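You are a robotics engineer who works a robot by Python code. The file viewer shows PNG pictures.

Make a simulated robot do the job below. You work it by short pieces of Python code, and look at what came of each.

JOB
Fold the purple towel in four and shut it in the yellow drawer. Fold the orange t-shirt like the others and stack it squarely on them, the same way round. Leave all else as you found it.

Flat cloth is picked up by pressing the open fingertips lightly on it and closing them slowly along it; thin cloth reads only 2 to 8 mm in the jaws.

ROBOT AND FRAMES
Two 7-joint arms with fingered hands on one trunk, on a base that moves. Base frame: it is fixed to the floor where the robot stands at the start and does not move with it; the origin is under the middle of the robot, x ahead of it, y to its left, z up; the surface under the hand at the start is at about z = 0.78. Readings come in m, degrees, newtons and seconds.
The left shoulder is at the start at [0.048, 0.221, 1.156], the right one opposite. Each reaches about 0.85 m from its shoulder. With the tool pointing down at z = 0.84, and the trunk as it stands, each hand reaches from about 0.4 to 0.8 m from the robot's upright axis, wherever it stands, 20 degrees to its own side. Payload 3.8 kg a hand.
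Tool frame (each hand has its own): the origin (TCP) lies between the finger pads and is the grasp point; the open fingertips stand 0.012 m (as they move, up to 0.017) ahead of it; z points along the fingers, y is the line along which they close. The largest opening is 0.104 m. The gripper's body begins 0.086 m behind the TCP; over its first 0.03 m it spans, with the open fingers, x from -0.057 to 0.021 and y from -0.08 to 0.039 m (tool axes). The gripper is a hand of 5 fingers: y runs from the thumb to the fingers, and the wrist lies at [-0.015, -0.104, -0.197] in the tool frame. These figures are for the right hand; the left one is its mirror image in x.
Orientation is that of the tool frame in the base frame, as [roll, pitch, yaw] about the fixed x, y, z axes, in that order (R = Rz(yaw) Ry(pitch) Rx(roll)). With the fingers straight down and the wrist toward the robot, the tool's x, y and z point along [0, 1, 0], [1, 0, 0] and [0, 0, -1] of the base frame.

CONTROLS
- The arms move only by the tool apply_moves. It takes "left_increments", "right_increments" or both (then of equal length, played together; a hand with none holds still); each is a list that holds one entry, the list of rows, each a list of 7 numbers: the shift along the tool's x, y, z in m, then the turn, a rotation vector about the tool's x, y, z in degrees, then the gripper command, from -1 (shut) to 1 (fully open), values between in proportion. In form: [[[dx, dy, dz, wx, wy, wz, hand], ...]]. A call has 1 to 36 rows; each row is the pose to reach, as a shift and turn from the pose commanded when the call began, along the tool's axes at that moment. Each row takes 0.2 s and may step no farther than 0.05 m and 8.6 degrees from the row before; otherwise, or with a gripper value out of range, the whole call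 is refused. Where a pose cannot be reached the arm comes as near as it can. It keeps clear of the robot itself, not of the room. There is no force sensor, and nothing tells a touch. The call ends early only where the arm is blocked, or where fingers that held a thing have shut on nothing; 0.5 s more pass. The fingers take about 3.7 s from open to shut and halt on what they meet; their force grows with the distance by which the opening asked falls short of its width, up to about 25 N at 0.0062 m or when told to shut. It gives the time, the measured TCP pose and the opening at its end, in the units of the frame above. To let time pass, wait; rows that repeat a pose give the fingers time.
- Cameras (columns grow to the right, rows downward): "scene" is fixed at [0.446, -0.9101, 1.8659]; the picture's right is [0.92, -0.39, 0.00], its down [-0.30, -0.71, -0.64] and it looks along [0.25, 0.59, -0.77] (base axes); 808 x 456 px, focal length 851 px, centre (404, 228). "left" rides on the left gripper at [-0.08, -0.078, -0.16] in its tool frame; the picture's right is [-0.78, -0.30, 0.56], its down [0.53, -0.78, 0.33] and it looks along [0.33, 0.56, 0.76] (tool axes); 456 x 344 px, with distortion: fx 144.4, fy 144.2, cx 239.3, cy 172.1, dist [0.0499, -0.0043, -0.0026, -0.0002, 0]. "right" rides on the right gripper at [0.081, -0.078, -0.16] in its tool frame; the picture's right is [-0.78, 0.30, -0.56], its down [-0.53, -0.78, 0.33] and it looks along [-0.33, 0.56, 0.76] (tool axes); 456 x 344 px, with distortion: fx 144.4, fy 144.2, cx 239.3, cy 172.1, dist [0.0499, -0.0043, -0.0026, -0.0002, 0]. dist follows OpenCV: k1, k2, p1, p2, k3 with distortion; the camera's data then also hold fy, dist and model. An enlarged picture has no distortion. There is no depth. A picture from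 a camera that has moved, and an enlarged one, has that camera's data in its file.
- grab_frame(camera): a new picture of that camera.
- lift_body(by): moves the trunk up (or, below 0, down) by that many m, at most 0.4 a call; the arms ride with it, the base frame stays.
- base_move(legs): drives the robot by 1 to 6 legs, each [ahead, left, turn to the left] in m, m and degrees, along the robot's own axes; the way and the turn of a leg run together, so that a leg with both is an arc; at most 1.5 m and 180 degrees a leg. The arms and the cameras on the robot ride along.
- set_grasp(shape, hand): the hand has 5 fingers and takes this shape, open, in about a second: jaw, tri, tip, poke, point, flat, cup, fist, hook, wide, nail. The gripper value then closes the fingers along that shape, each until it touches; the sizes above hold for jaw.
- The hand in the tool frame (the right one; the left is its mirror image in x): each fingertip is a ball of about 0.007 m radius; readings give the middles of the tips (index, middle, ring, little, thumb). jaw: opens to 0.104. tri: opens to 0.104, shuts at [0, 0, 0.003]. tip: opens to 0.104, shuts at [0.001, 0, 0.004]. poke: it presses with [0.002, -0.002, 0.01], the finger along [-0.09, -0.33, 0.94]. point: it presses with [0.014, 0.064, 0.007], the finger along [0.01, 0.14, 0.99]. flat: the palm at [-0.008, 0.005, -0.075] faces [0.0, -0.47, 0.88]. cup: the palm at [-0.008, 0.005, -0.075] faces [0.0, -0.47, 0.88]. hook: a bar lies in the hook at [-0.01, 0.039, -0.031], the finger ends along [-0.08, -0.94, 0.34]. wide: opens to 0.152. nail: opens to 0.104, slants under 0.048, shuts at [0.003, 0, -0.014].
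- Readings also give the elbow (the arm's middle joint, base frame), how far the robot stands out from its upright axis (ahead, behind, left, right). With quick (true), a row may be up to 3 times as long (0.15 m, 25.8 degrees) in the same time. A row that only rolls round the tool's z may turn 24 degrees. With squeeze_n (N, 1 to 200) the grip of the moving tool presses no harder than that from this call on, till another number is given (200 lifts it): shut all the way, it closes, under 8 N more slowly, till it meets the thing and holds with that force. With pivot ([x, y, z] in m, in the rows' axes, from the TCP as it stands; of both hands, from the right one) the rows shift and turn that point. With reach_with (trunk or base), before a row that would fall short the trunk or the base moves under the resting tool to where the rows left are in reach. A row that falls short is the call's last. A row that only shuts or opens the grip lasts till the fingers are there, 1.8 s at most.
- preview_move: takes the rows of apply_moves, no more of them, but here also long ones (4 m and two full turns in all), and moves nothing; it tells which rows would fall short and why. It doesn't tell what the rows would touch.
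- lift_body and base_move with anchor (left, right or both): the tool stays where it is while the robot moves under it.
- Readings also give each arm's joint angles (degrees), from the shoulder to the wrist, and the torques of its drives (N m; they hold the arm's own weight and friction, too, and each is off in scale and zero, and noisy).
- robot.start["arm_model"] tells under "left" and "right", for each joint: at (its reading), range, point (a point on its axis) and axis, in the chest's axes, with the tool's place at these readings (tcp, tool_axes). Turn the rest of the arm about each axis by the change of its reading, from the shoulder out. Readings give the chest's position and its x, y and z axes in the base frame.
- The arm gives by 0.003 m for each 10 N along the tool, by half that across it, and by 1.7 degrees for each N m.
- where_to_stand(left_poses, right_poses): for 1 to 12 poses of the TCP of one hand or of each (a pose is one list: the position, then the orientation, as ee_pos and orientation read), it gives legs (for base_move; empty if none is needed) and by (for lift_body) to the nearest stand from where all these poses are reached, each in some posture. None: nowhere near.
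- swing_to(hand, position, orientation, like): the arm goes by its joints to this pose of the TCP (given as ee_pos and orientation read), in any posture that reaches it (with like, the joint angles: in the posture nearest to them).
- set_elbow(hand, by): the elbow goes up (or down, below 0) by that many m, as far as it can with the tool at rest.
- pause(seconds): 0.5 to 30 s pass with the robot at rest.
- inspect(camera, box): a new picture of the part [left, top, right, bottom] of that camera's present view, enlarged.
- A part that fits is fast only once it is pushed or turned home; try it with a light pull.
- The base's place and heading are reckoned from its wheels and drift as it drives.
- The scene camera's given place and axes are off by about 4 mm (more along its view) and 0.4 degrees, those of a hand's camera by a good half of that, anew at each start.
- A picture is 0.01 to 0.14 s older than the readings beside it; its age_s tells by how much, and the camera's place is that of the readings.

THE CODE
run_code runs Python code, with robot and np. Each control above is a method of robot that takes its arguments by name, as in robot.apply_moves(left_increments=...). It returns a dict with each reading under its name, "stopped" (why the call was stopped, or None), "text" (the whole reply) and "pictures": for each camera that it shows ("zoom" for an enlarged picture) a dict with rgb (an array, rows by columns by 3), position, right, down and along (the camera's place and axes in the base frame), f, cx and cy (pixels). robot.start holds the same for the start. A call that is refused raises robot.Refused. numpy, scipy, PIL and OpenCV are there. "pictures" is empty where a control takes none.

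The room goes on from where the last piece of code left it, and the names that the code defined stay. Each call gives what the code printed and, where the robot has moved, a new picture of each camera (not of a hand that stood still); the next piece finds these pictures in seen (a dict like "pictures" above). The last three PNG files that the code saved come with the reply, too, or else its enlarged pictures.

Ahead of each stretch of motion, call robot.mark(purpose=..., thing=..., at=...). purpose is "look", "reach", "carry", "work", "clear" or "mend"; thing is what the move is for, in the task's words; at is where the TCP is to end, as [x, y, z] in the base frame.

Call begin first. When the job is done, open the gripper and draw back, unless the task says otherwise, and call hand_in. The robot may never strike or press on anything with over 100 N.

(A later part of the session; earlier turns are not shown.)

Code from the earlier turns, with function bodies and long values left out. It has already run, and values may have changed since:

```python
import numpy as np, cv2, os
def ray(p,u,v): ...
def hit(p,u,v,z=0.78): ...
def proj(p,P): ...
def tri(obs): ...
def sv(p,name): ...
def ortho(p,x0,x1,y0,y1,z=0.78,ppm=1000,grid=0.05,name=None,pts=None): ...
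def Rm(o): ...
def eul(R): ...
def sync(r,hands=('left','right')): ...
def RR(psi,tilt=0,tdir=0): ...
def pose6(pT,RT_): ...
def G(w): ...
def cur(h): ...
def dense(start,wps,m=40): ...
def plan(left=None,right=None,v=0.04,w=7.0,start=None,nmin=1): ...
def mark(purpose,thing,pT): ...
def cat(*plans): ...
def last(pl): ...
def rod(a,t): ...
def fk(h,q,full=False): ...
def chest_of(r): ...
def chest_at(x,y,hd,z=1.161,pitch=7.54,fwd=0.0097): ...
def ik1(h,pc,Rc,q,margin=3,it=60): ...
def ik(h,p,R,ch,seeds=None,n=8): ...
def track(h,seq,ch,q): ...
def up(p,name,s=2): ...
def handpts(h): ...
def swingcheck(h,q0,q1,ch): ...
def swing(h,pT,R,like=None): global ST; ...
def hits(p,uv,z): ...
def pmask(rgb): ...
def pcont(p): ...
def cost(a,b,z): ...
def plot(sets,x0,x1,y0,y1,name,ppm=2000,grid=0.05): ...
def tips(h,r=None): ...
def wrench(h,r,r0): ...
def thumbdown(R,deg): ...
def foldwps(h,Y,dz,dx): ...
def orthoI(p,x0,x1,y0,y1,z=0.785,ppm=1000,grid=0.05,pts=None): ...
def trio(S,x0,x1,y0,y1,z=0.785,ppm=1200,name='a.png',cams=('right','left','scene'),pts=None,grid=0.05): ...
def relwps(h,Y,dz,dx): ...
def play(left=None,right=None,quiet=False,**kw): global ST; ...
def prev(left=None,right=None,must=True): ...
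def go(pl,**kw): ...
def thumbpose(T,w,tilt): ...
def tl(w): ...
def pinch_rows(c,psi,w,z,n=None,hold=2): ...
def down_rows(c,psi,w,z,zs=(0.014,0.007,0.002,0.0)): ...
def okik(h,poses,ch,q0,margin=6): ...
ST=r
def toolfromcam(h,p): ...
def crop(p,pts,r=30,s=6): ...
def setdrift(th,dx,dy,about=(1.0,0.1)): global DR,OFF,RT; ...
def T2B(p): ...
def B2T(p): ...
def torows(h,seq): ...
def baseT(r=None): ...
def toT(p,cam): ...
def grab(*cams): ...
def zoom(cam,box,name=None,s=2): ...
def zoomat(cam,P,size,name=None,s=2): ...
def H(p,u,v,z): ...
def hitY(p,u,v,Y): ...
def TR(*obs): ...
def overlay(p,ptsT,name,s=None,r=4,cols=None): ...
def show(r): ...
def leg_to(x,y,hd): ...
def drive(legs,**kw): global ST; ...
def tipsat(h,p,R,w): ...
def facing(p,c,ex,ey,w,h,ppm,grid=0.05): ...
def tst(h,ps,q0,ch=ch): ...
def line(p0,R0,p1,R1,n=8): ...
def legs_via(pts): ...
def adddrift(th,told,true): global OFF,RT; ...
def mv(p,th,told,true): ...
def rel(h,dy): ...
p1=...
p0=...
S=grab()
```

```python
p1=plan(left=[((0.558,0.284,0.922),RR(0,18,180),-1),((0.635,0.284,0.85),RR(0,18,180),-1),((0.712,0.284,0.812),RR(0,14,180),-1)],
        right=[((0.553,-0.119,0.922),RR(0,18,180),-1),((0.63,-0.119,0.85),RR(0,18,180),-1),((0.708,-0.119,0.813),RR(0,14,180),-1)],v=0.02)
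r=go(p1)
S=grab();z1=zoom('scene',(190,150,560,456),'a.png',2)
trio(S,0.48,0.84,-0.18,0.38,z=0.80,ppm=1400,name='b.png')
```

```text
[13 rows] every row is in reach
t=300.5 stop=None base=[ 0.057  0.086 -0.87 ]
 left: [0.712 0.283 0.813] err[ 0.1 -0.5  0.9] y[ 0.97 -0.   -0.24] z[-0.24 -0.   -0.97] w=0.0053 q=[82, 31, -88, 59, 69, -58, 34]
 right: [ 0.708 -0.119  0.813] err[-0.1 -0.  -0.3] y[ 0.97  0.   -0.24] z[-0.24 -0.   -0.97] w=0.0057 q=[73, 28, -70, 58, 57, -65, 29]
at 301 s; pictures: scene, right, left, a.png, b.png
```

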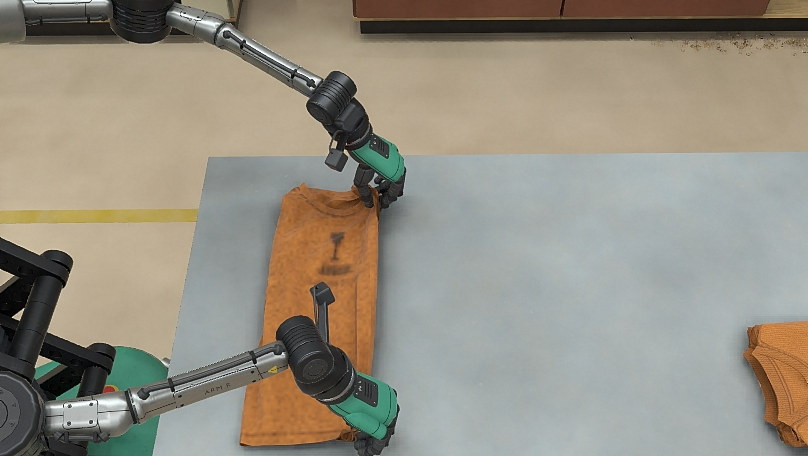

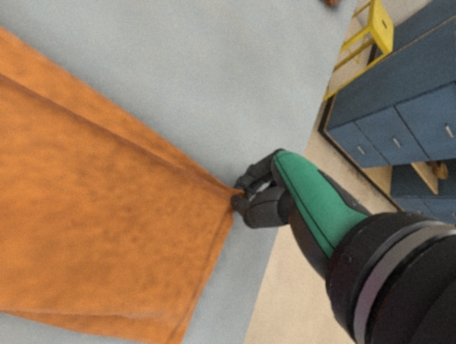

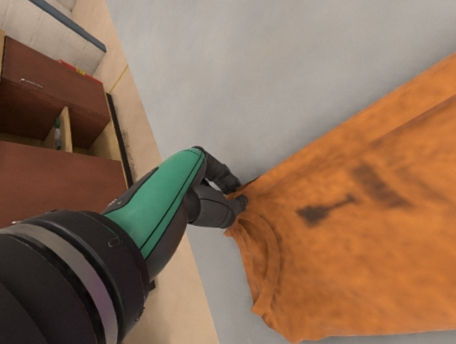

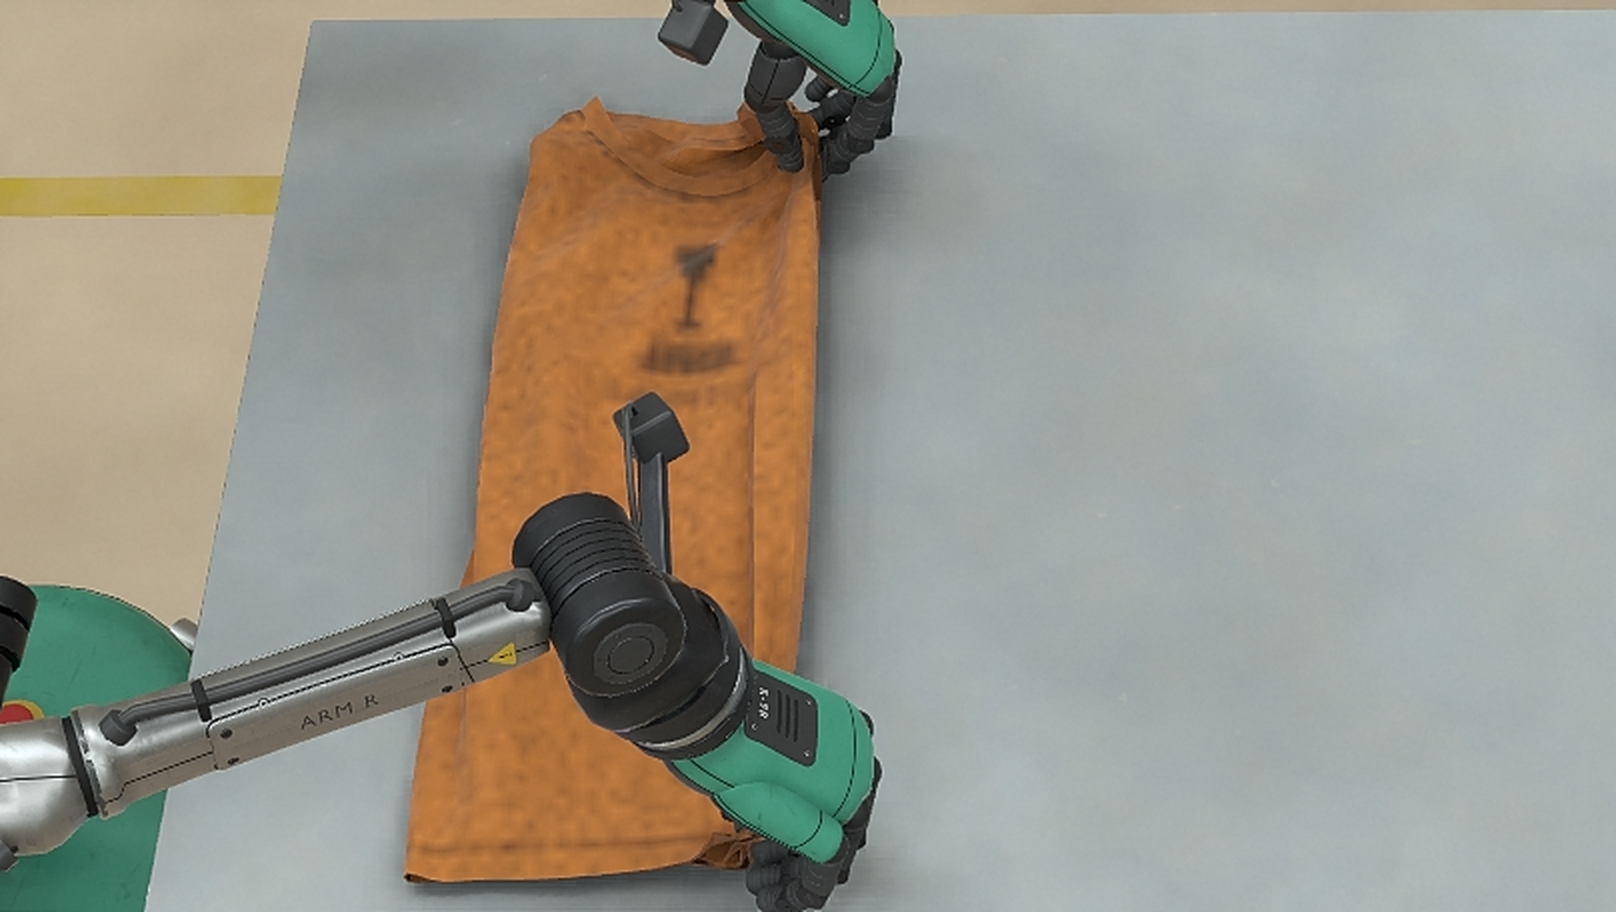

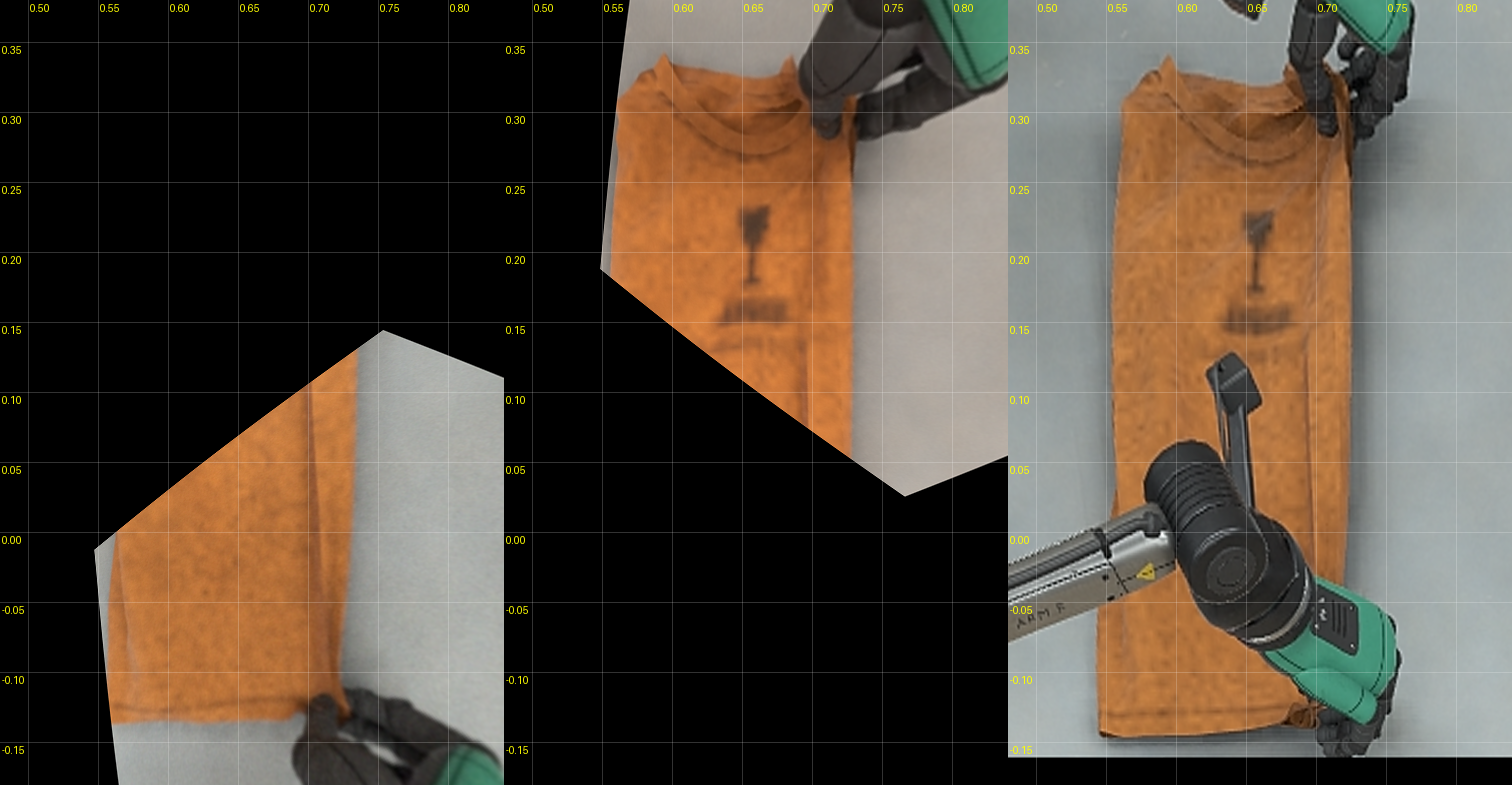

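```python
mark('clear','orange t-shirt',(0.76,0.28,0.88))
def rel2(h,dy,dx):
    p,R=cur(h);p=p+[dx,dy,0]
    return [(p+[0,0,-0.002],R,-1),(p+[0.010,0,-0.002],R,G(0.026)),(p+[0.022,0,-0.001],RR(0,10,180),G(0.03)),(p+[0.036,0,0.001],RR(0,6,180),G(0.03)),(p+[0.048,0,0.006],RR(0,3,180),G(0.03))]
a={'left':rel2('left',-0.005,0.008),'right':rel2('right',0.005,0.002)}
b=plan(left=[((0.765,0.278,0.86),RR(0),G(0.04)),((0.66,0.26,0.92),RR(-35),G(0.07))],
       right=[((0.755,-0.114,0.86),RR(0),G(0.04)),((0.58,-0.09,0.92),RR(35),G(0.07))],start=last(a),v=0.04)
r=go(cat(a,b))
S=grab();z1=zoom('scene',(190,150,560,456),'a.png',2)
trio(S,0.48,0.84,-0.18,0.38,z=0.80,ppm=1400,name='b.png')
```

```text
[13 rows] every row is in reach
t=303.6 stop=None base=[ 0.057  0.086 -0.87 ]
 left: [0.659 0.26  0.921] err[-0.9 -0.1  1.1] y[ 0.82 -0.58 -0.  ] z[ 0.    0.01 -1.  ] w=0.0695 q=[87, 52, -85, 91, 80, -51, 6]
 right: [ 0.58  -0.091  0.919] err[-0.2 -0.5 -0.9] y[0.82 0.57 0.  ] z[ 0.01 -0.   -1.  ] w=0.0699 q=[69, 60, -66, 110, 69, -58, 12]
at 304 s; pictures: scene, right, left, a.png, b.png
```

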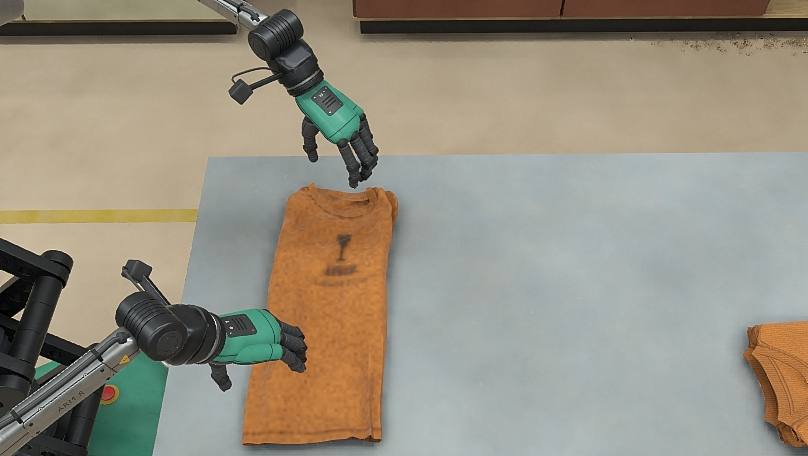

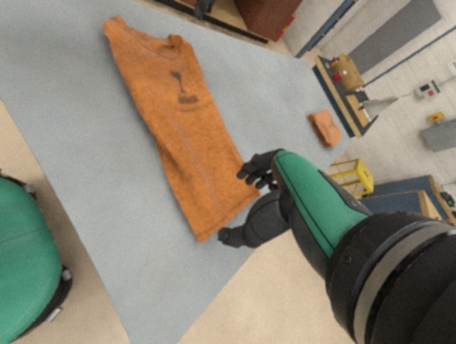

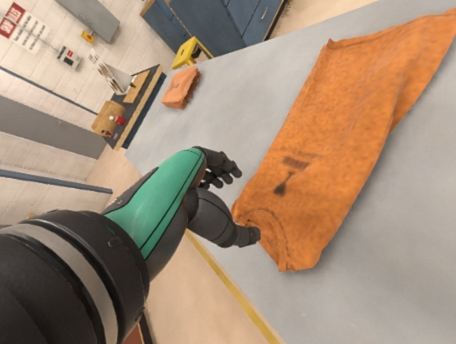

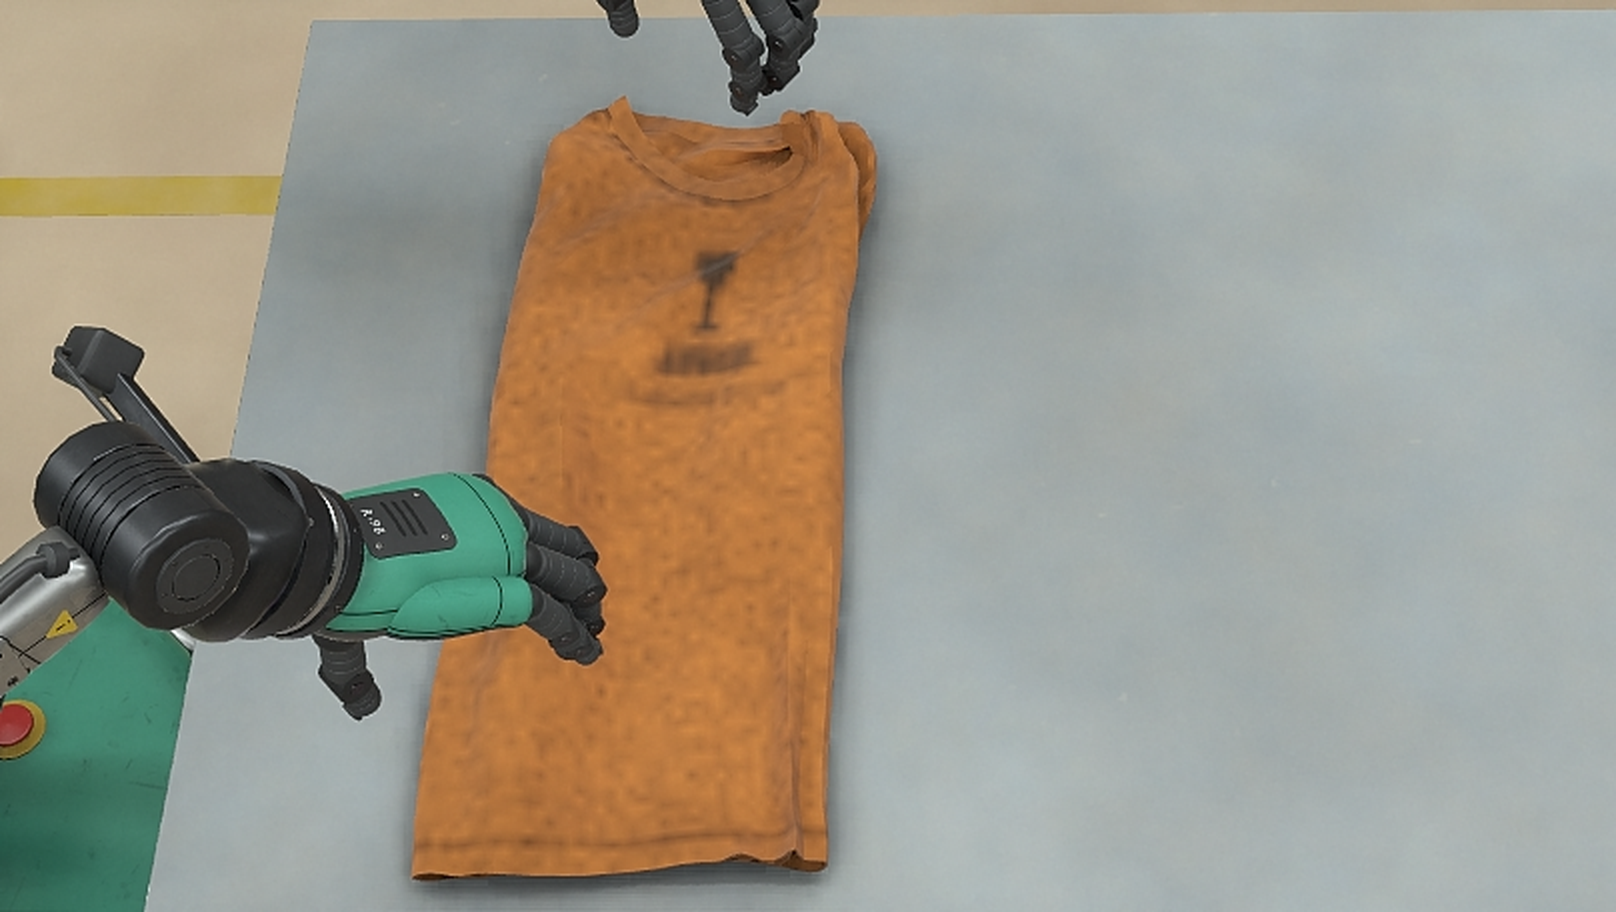

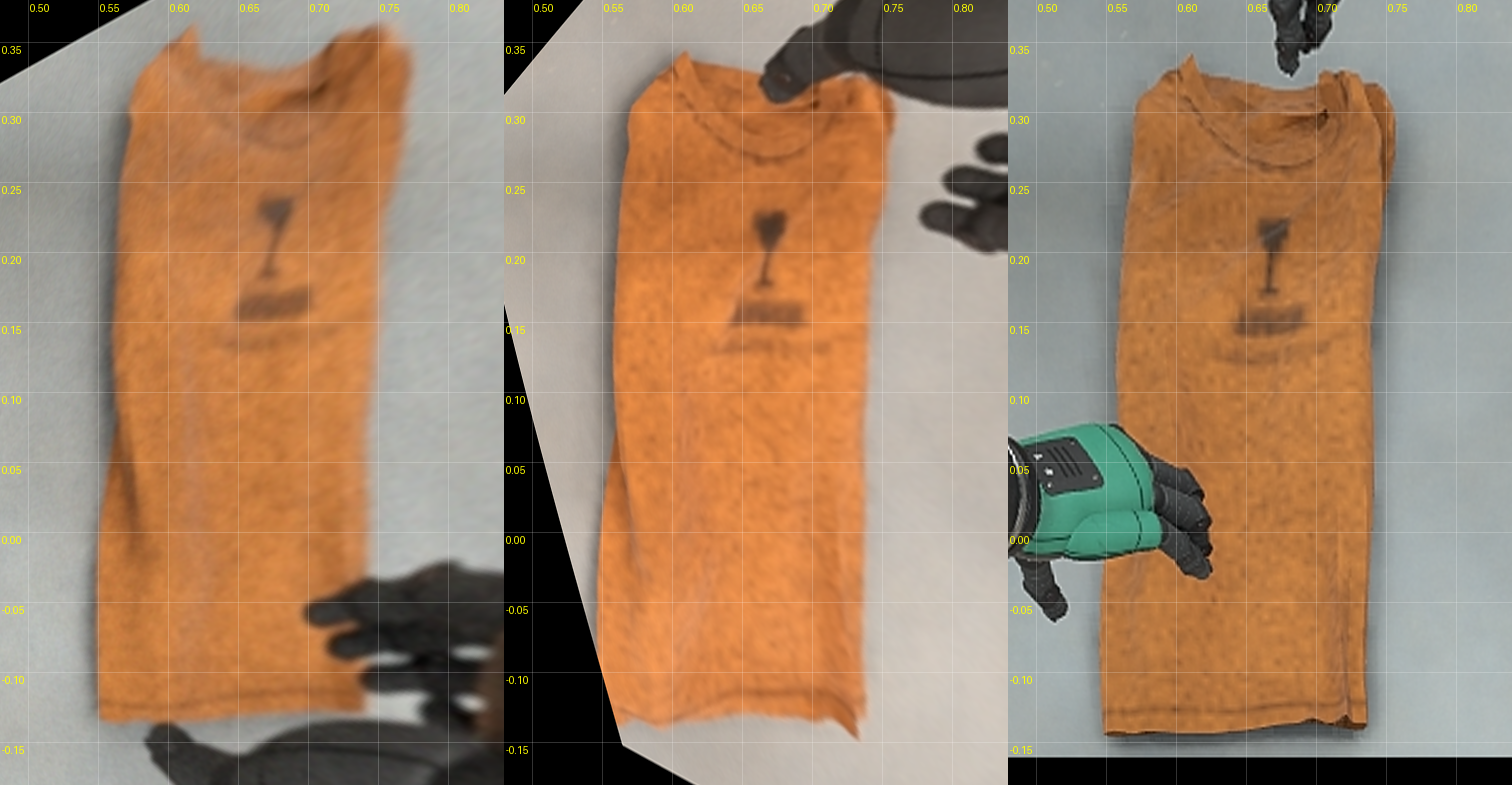

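```python
qL=ST['left_joint angles'];qR=ST['right_joint angles']
print(chest_of(ST)[0])
def chk(h,wps,ch,q0):
    ps=[]
    for (p0,R0),(p1,R1) in zip(wps[:-1],wps[1:]): ps+=line(p0,R0,p1,R1,6)
    e,qs=okik(h,ps,ch,q0);return round(e,3),qs
for bx in(0.057,0.085,0.105):
  for ps in(90,80):
    ch=chest_at(bx,0.086,-0.9,1.171,6.9,0.002)
    eL,ql=chk('left',[cur('left'),((0.58,0.10,0.88),RR(-ps)),((0.58,0.091,0.797),RR(-ps)),((0.58,0.091,1.09),RR(-ps))],ch,qL)
    eR,qr=chk('right',[cur('right'),((0.715,0.07,0.88),RR(ps)),((0.715,0.085,0.80),RR(ps)),((0.715,0.085,1.09),RR(ps))],ch,qR)
    print(bx,ps,eL,eR,np.round(ql[11]).astype(int),np.round(ql[-1]).astype(int),np.round(qr[11]).astype(int),np.round(qr[-1]).astype(int))
for bx,by,hd in((1.36,-0.56,90),(1.36,-0.60,90),(1.30,-0.58,85),(1.39,-0.58,95)):
    ch=chest_at(bx,by,hd,1.171,6.9,0.002)
    for lean in(15,30):
        eL,a=chk('left',[((1.3,-0.1,1.09),RR(3)),((1.28,-0.11,1.04),RR(3,10,183)),((1.49,-0.095,0.85),RR(3,lean,183)),((1.54,-0.095,0.87),RR(3,10,183))],ch,ql[-1])
        eR,b=chk('right',[((1.3,0.035,1.09),RR(183)),((1.28,0.025,1.04),RR(183,10,183)),((1.49,0.04,0.85),RR(183,35,183)),((1.54,0.04,0.87),RR(183,35,183))],ch,qr[-1])
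        print(bx,by,hd,lean,eL,eR,np.round(a[5]).astype(int),np.round(a[11]).astype(int),np.round(b[5]).astype(int),np.round(b[11]).astype(int))
```

```text
[0.06384689 0.08738548 1.1707    ]
0.057 90 0.0 0.038 [ 74  28 -85  73 102 -54 -55] [100  29 -74  78 112 -78 -38] [ 80  -9 -68   8 103 -68 -90] [108 -12 -68   8 107 -90 -77]
0.057 80 0.0 0.092 [ 75  31 -86  79  96 -48 -40] [100  32 -75  84 107 -74 -26] [ 78  -5 -65  14  96 -62 -76] [106  -8 -63   8  99 -85 -64]
0.085 90 0.0 0.022 [ 74  32 -87  82 100 -52 -50] [100  33 -75  86 112 -76 -34] [ 78  -4 -66  14  99 -68 -84] [106  -6 -63  11 102 -91 -70]
0.085 80 0.0 0.0 [ 75  34 -89  87  93 -46 -35] [101  35 -75  92 107 -72 -22] [ 78  -5 -65  13  97 -64 -76] [101   4 -63  33  98 -85 -51]
0.105 90 0.0 0.0 [ 75  34 -88  87  98 -50 -47] [100  35 -75  92 113 -75 -31] [ 77  -2 -67  19  99 -69 -82] [101   4 -64  34 102 -89 -59]
0.105 80 0.0 0.0 [ 75  37 -90  92  90 -44 -31] [101  37 -76  97 107 -71 -19] [ 73   7 -69  39  94 -61 -62] [ 98  10 -63  47  98 -84 -44]
1.36 -0.56 90 15 0.0 0.009 [ 99  45 -78 103 107 -79 -28] [ 86   4 -93  71  89 -62 -21] [ 89   6 -60  47 103 -78 -55] [  73   14  -46   11  120  -92 -109]
1.36 -0.56 90 30 0.0 0.009 [ 99  45 -78 103 107 -79 -28] [ 89  -9 -97  56  90 -75 -21] [ 89   6 -60  47 103 -78 -55] [  73   14  -46   11  120  -92 -109]
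1.36 -0.6 90 15 0.0 0.043 [ 99  40 -79  92 107 -80 -34] [ 86  -1 -92  58  93 -64 -31] [ 98 -10 -58  11 104 -82 -73] [  68   19  -45   25  119  -85 -102]
1.36 -0.6 90 30 0.0 0.043 [ 99  40 -79  92 107 -80 -34] [ 89 -16 -96  38  92 -75 -33] [ 98 -10 -58  11 104 -82 -73] [  68   19  -45   25  119  -85 -102]
1.3 -0.58 85 15 0.0 0.063 [100  41 -80  99 105 -77 -23] [ 86  -3 -93  58  91 -62 -23] [ 99 -11 -58   8 106 -88 -78] [  68   20  -46   28  119  -88 -103]
1.3 -0.58 85 30 0.005 0.063 [100  41 -80  99 105 -77 -23] [ 86 -17 -90  39  84 -77 -26] [ 99 -11 -58   8 106 -88 -78] [  68   20  -46   28  119  -88 -103]
1.39 -0.58 95 15 0.0 0.006 [ 99  39 -78  93 108 -81 -37] [ 86   0 -93  64  92 -64 -30] [ 91   6 -60  42 102 -77 -56] [  72   16  -45   11  120  -90 -108]
1.39 -0.58 95 30 0.0 0.006 [ 99  39 -78  93 108 -81 -37] [ 89 -14 -97  49  91 -75 -30] [ 91   6 -60  42 102 -77 -56] [  72   16  -45   11  120  -90 -108]
at 304 s; pictures: none, as the robot has not moved
```

```python
cL=np.array([0.579,0.091]);cR=np.array([0.713,0.085]);W2=0.072
mark('reach','orange t-shirt',(*cL,0.797))
drive([leg_to(0.102,0.086,-0.9)])
a=plan(left=[((0.60,0.13,0.89),RR(-78),G(W2)),((*cL,0.836),thumbdown(RR(-88),1.5),G(W2))],
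       right=[((0.695,0.04,0.89),RR(72),G(W2)),((*cR,0.838),thumbdown(RR(82),1.5),G(W2))],v=0.04)
zs_=(0.024,0.013,0.005,0.0)
d={'left':down_rows(cL,-88,W2,0.7965,zs_),'right':down_rows(cR,82,W2,0.8005,zs_)}
r=go(cat(a,d))
S=grab();z1=zoom('scene',(190,150,560,456),'a.png',2)
zoomat('right',(*cR,0.79),0.25,'b.png',2);zoomat('left',(*cL,0.79),0.25,'c.png',2)
```

```text
t=305.3 stop=None base=[ 0.105  0.088 -1.07 ]
 left: [0.704 0.26  0.921] err[0. 0. 0.] y[ 0.82 -0.57 -0.  ] z[-0.  0. -1.] w=0.0695 q=[87, 52, -85, 90, 81, -51, 6]
 right: [ 0.624 -0.091  0.92 ] err[0. 0. 0.] y[0.82 0.57 0.  ] z[ 0. -0. -1.] w=0.0703 q=[69, 60, -66, 110, 70, -58, 12]
[0.67, 0.37, 0.5, 0.54] 
[14 rows] every row is in reach
t=308.6 stop=None base=[ 0.105  0.088 -1.07 ]
 left: [0.579 0.09  0.798] err[-0.  -0.9  2. ] y[ 0.04 -1.    0.03] z[ 0.   -0.03 -1.  ] w=0.0714 q=[73, 35, -87, 89, 97, -48, -45]
 right: [0.713 0.086 0.801] err[-0.1  0.6  0.6] y[0.14 0.99 0.03] z[ 0.    0.03 -1.  ] w=0.0722 q=[71, 8, -64, 40, 92, -63, -65]
at 309 s; pictures: scene, right, left, a.png, b.png, c.png
```

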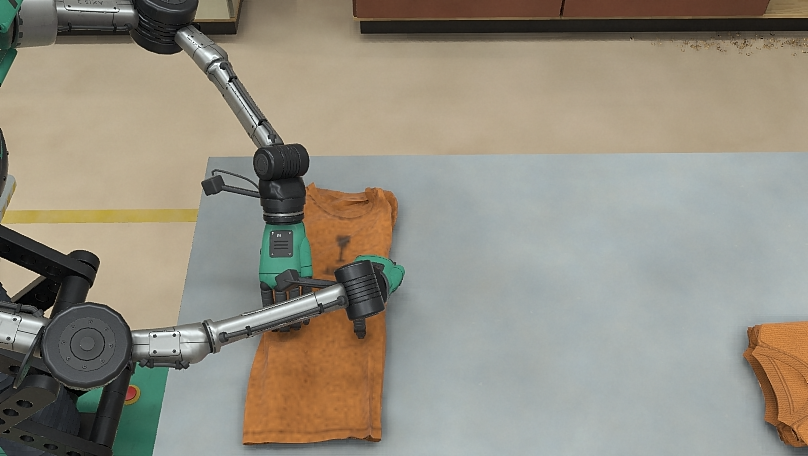

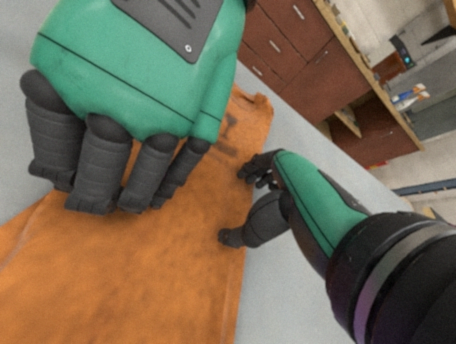

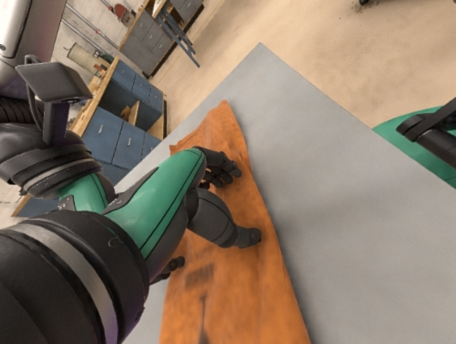

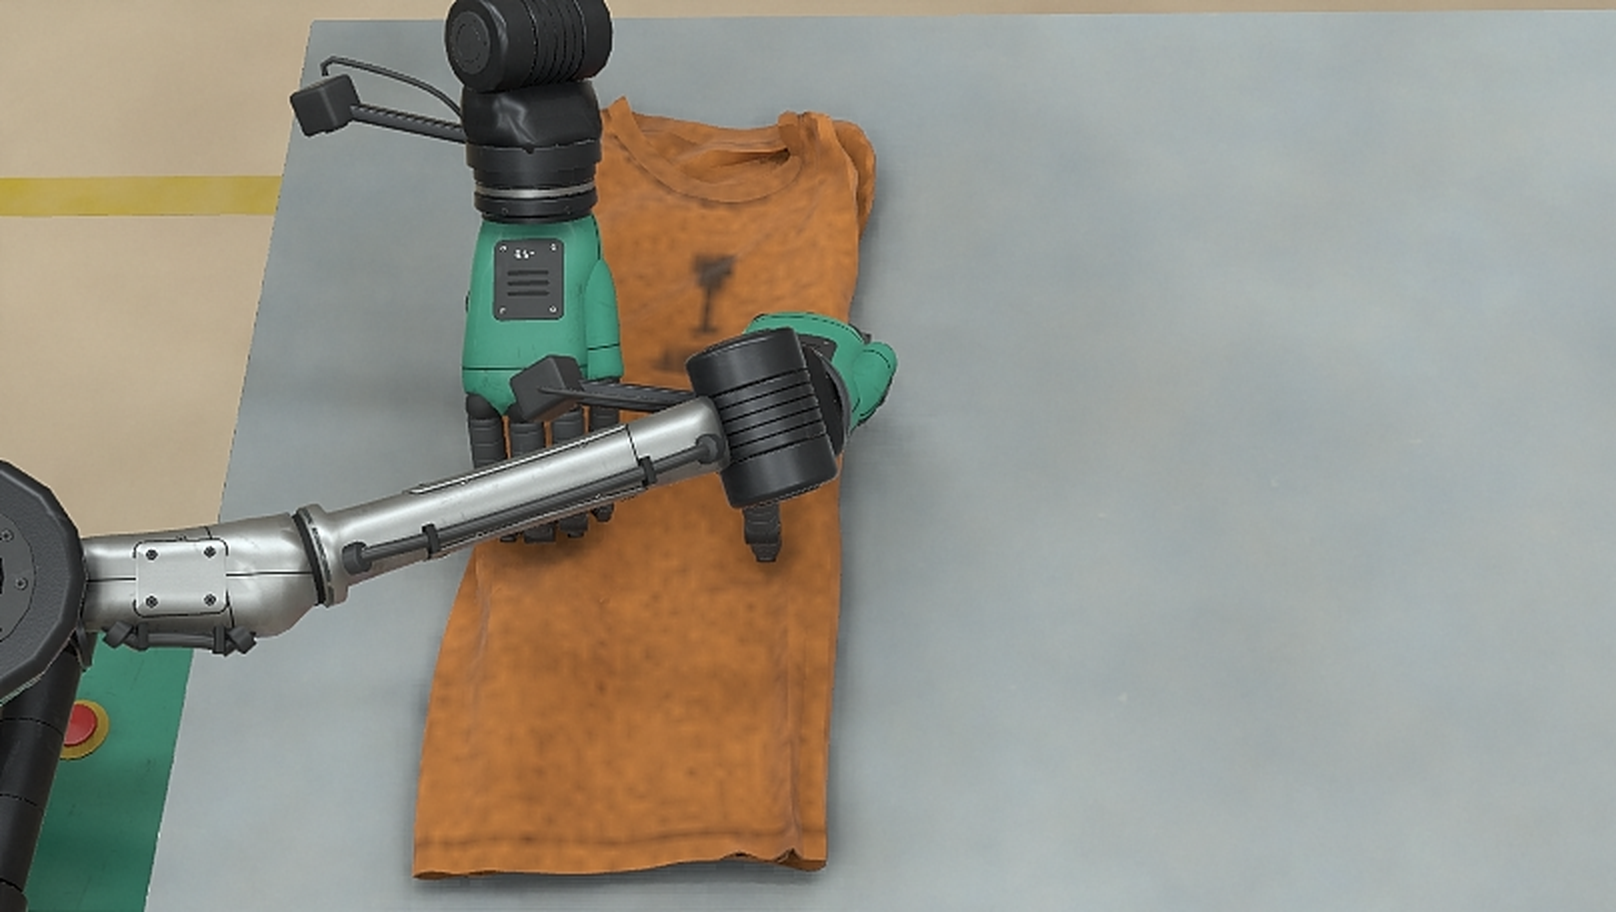

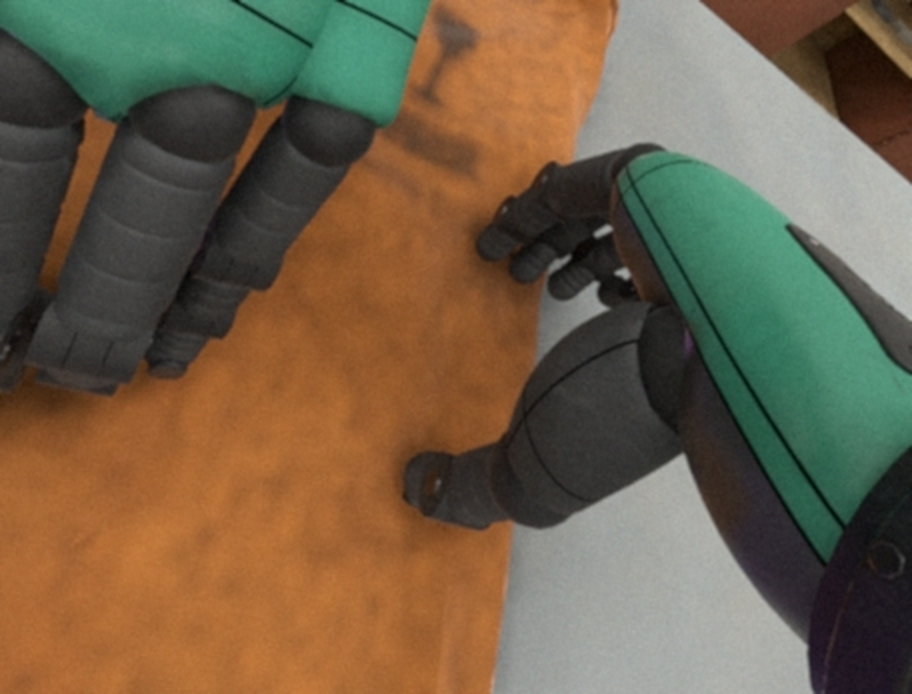

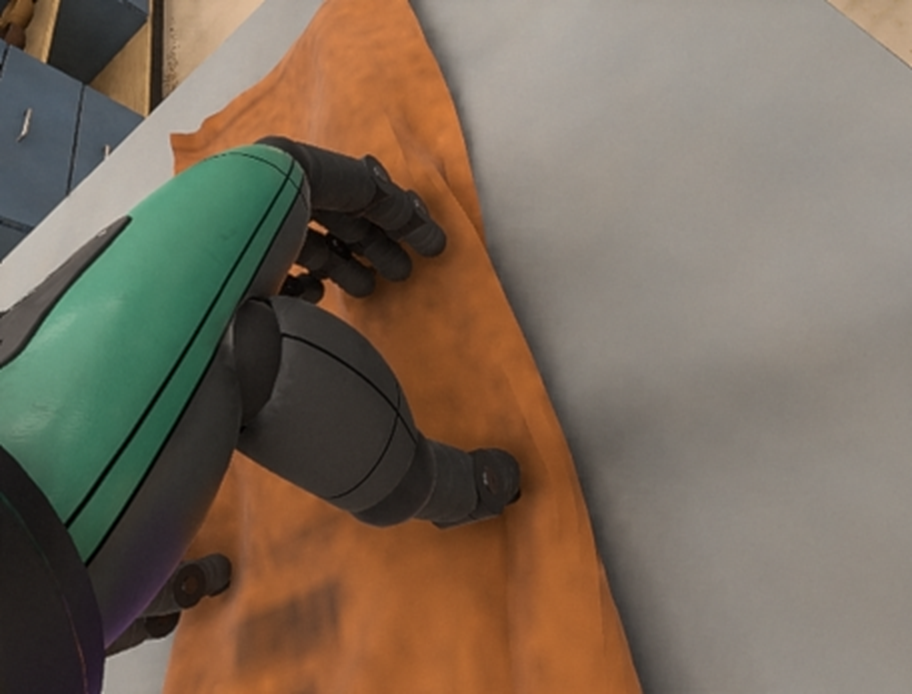

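```python
r=play(left=pinch_rows(cL,-88,W2,0.796,hold=1),right=pinch_rows(cR,82,W2,0.7985,hold=1))
assert r['right_gripper_width']>0.008 and r['left_gripper_width']>0.008
mark('carry','orange t-shirt',(0.565,0.09,1.085))
pl=plan(left=[((0.577,0.091,0.85),RR(-88),-1),((0.562,0.090,1.085),RR(-86),-1)],
        right=[((0.714,0.085,0.853),RR(82),-1),((0.701,0.087,1.088),RR(80),-1)],v=0.022)
r=go(pl)
S=grab();z1=zoom('scene',(170,60,560,400),'a.png',2);up(S['right'],'b.png',2);up(S['left'],'c.png',2)
```

```text
t=312.8 stop=None base=[ 0.105  0.088 -1.07 ]
 left: [0.579 0.09  0.798] err[-0.2 -0.8  2. ] y[ 0.03 -1.    0.05] z[ 0.   -0.05 -1.  ] w=0.0095 q=[72, 36, -86, 89, 98, -48, -46]
 right: [0.714 0.086 0.801] err[0.9 0.6 2.6] y[0.14 0.99 0.05] z[ 0.01  0.05 -1.  ] w=0.0091 q=[70, 8, -63, 40, 93, -63, -67]
[16 rows] every row is in reach
t=316.7 stop=None base=[ 0.105  0.088 -1.07 ]
 left: [0.563 0.09  1.085] err[0.7 0.3 0. ] y[ 0.07 -1.    0.01] z[ 0.   -0.01 -1.  ] w=0.0061 q=[99, 38, -74, 99, 109, -73, -24]
 right: [0.701 0.087 1.087] err[-0.   0.3 -0.8] y[ 0.17  0.98 -0.  ] z[-0.01 -0.   -1.  ] w=0.0053 q=[95, 13, -61, 55, 96, -84, -40]
at 317 s; pictures: scene, right, left, a.png, b.png, c.png
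```

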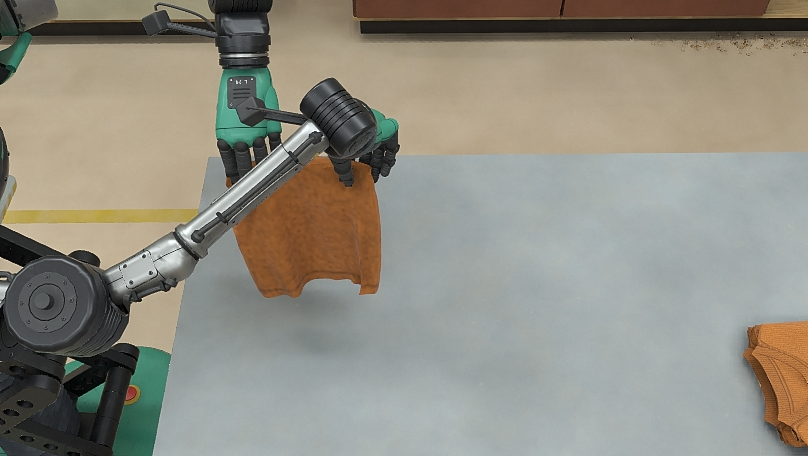

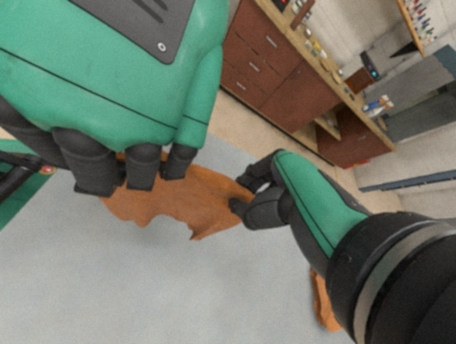

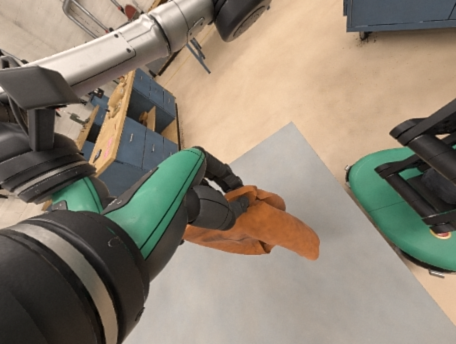

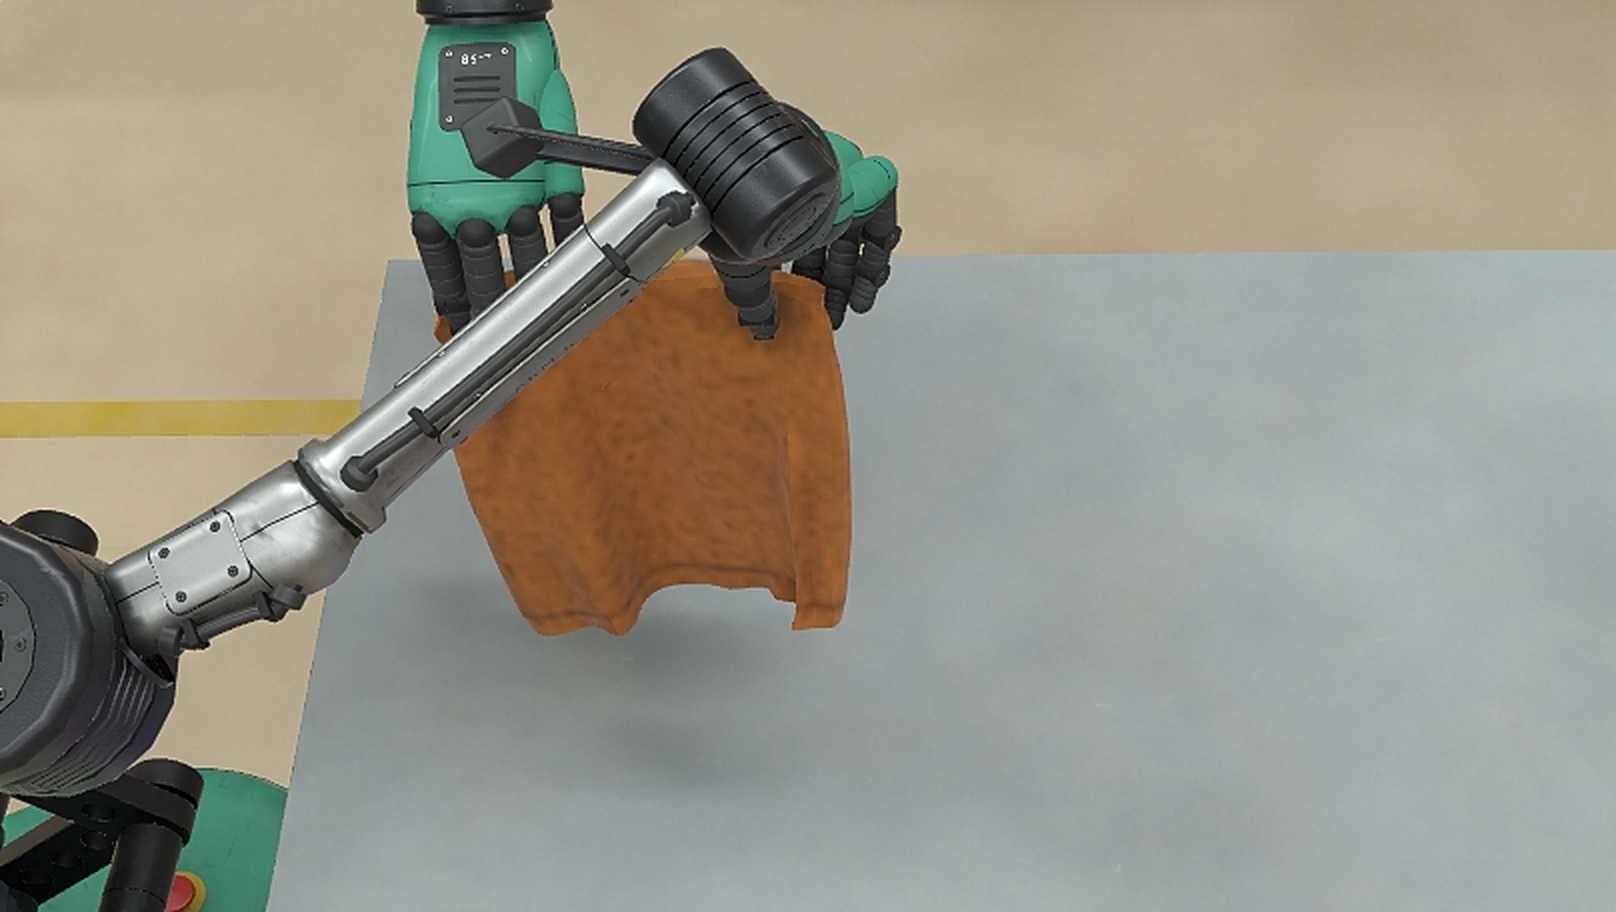

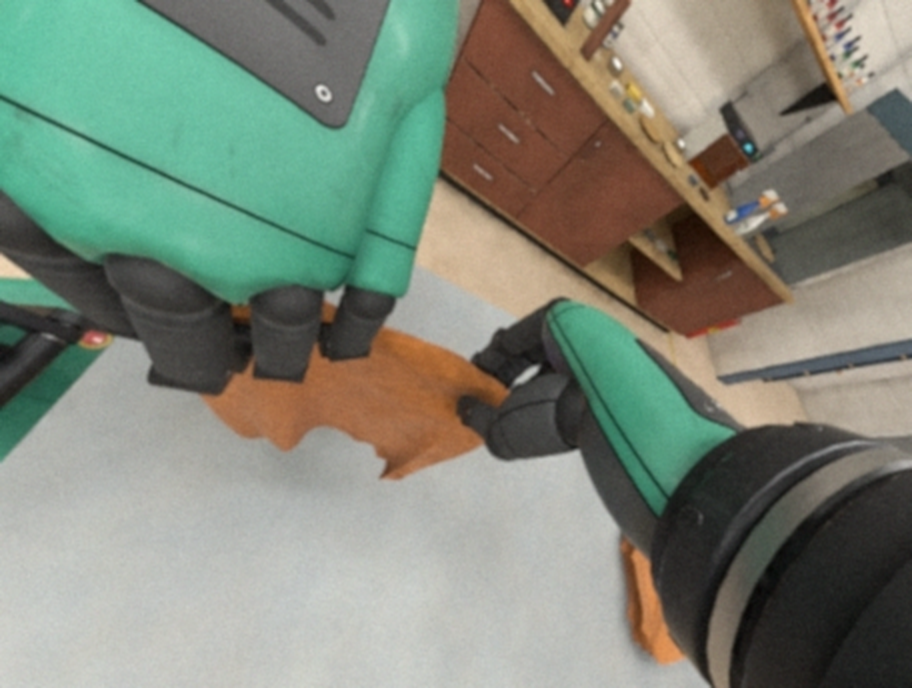

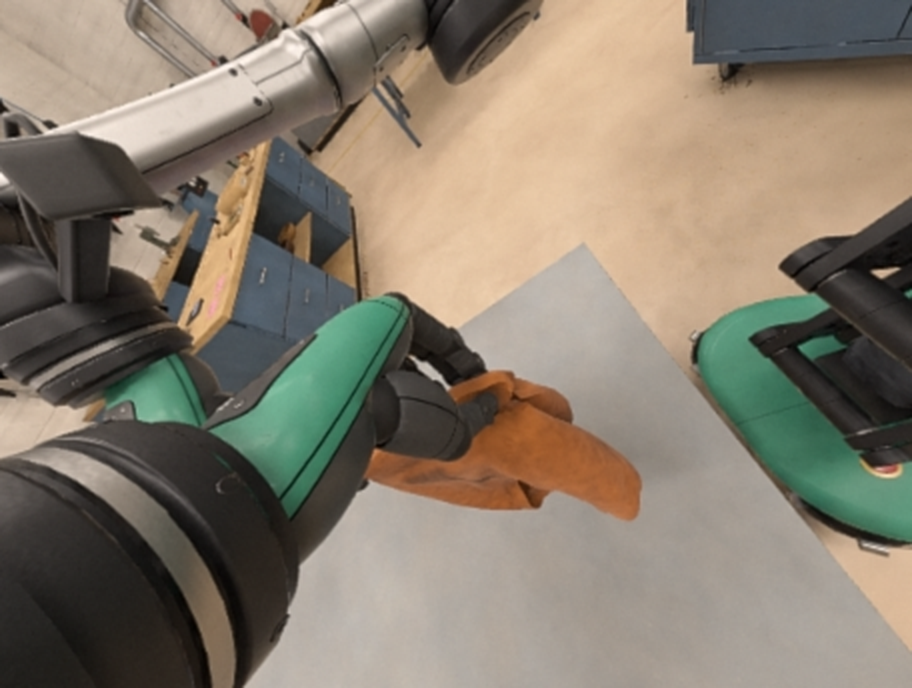

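```python
z2=zoom('left',(175,165,335,285),'b.png',2);z3=zoom('right',(85,140,265,260),'c.png',2);z1=zoom('scene',(210,140,410,310),'a.png',2)
Sl=dict(S['left'],s=2)
for u,v in((630,518),(640,480),(572,415),(538,507),(370,478)):
    print((u,v),[H(Sl,u,v,z).tolist() for z in(0.86,0.89,0.92)])
```

```text
(630, 518) [[0.553, 0.18, 0.86], [0.547, 0.179, 0.89], [0.541, 0.178, 0.92]]
(640, 480) [[0.526, 0.151, 0.86], [0.522, 0.152, 0.89], [0.518, 0.153, 0.92]]
(572, 415) [[0.563, 0.062, 0.86], [0.557, 0.07, 0.89], [0.55, 0.078, 0.92]]
(538, 507) [[0.649, 0.147, 0.86], [0.636, 0.148, 0.89], [0.622, 0.15, 0.92]]
(370, 478) [[0.958, 0.02, 0.86], [0.92, 0.031, 0.89], [0.882, 0.042, 0.92]]
at 318 s; pictures: b.png, c.png, a.png
```

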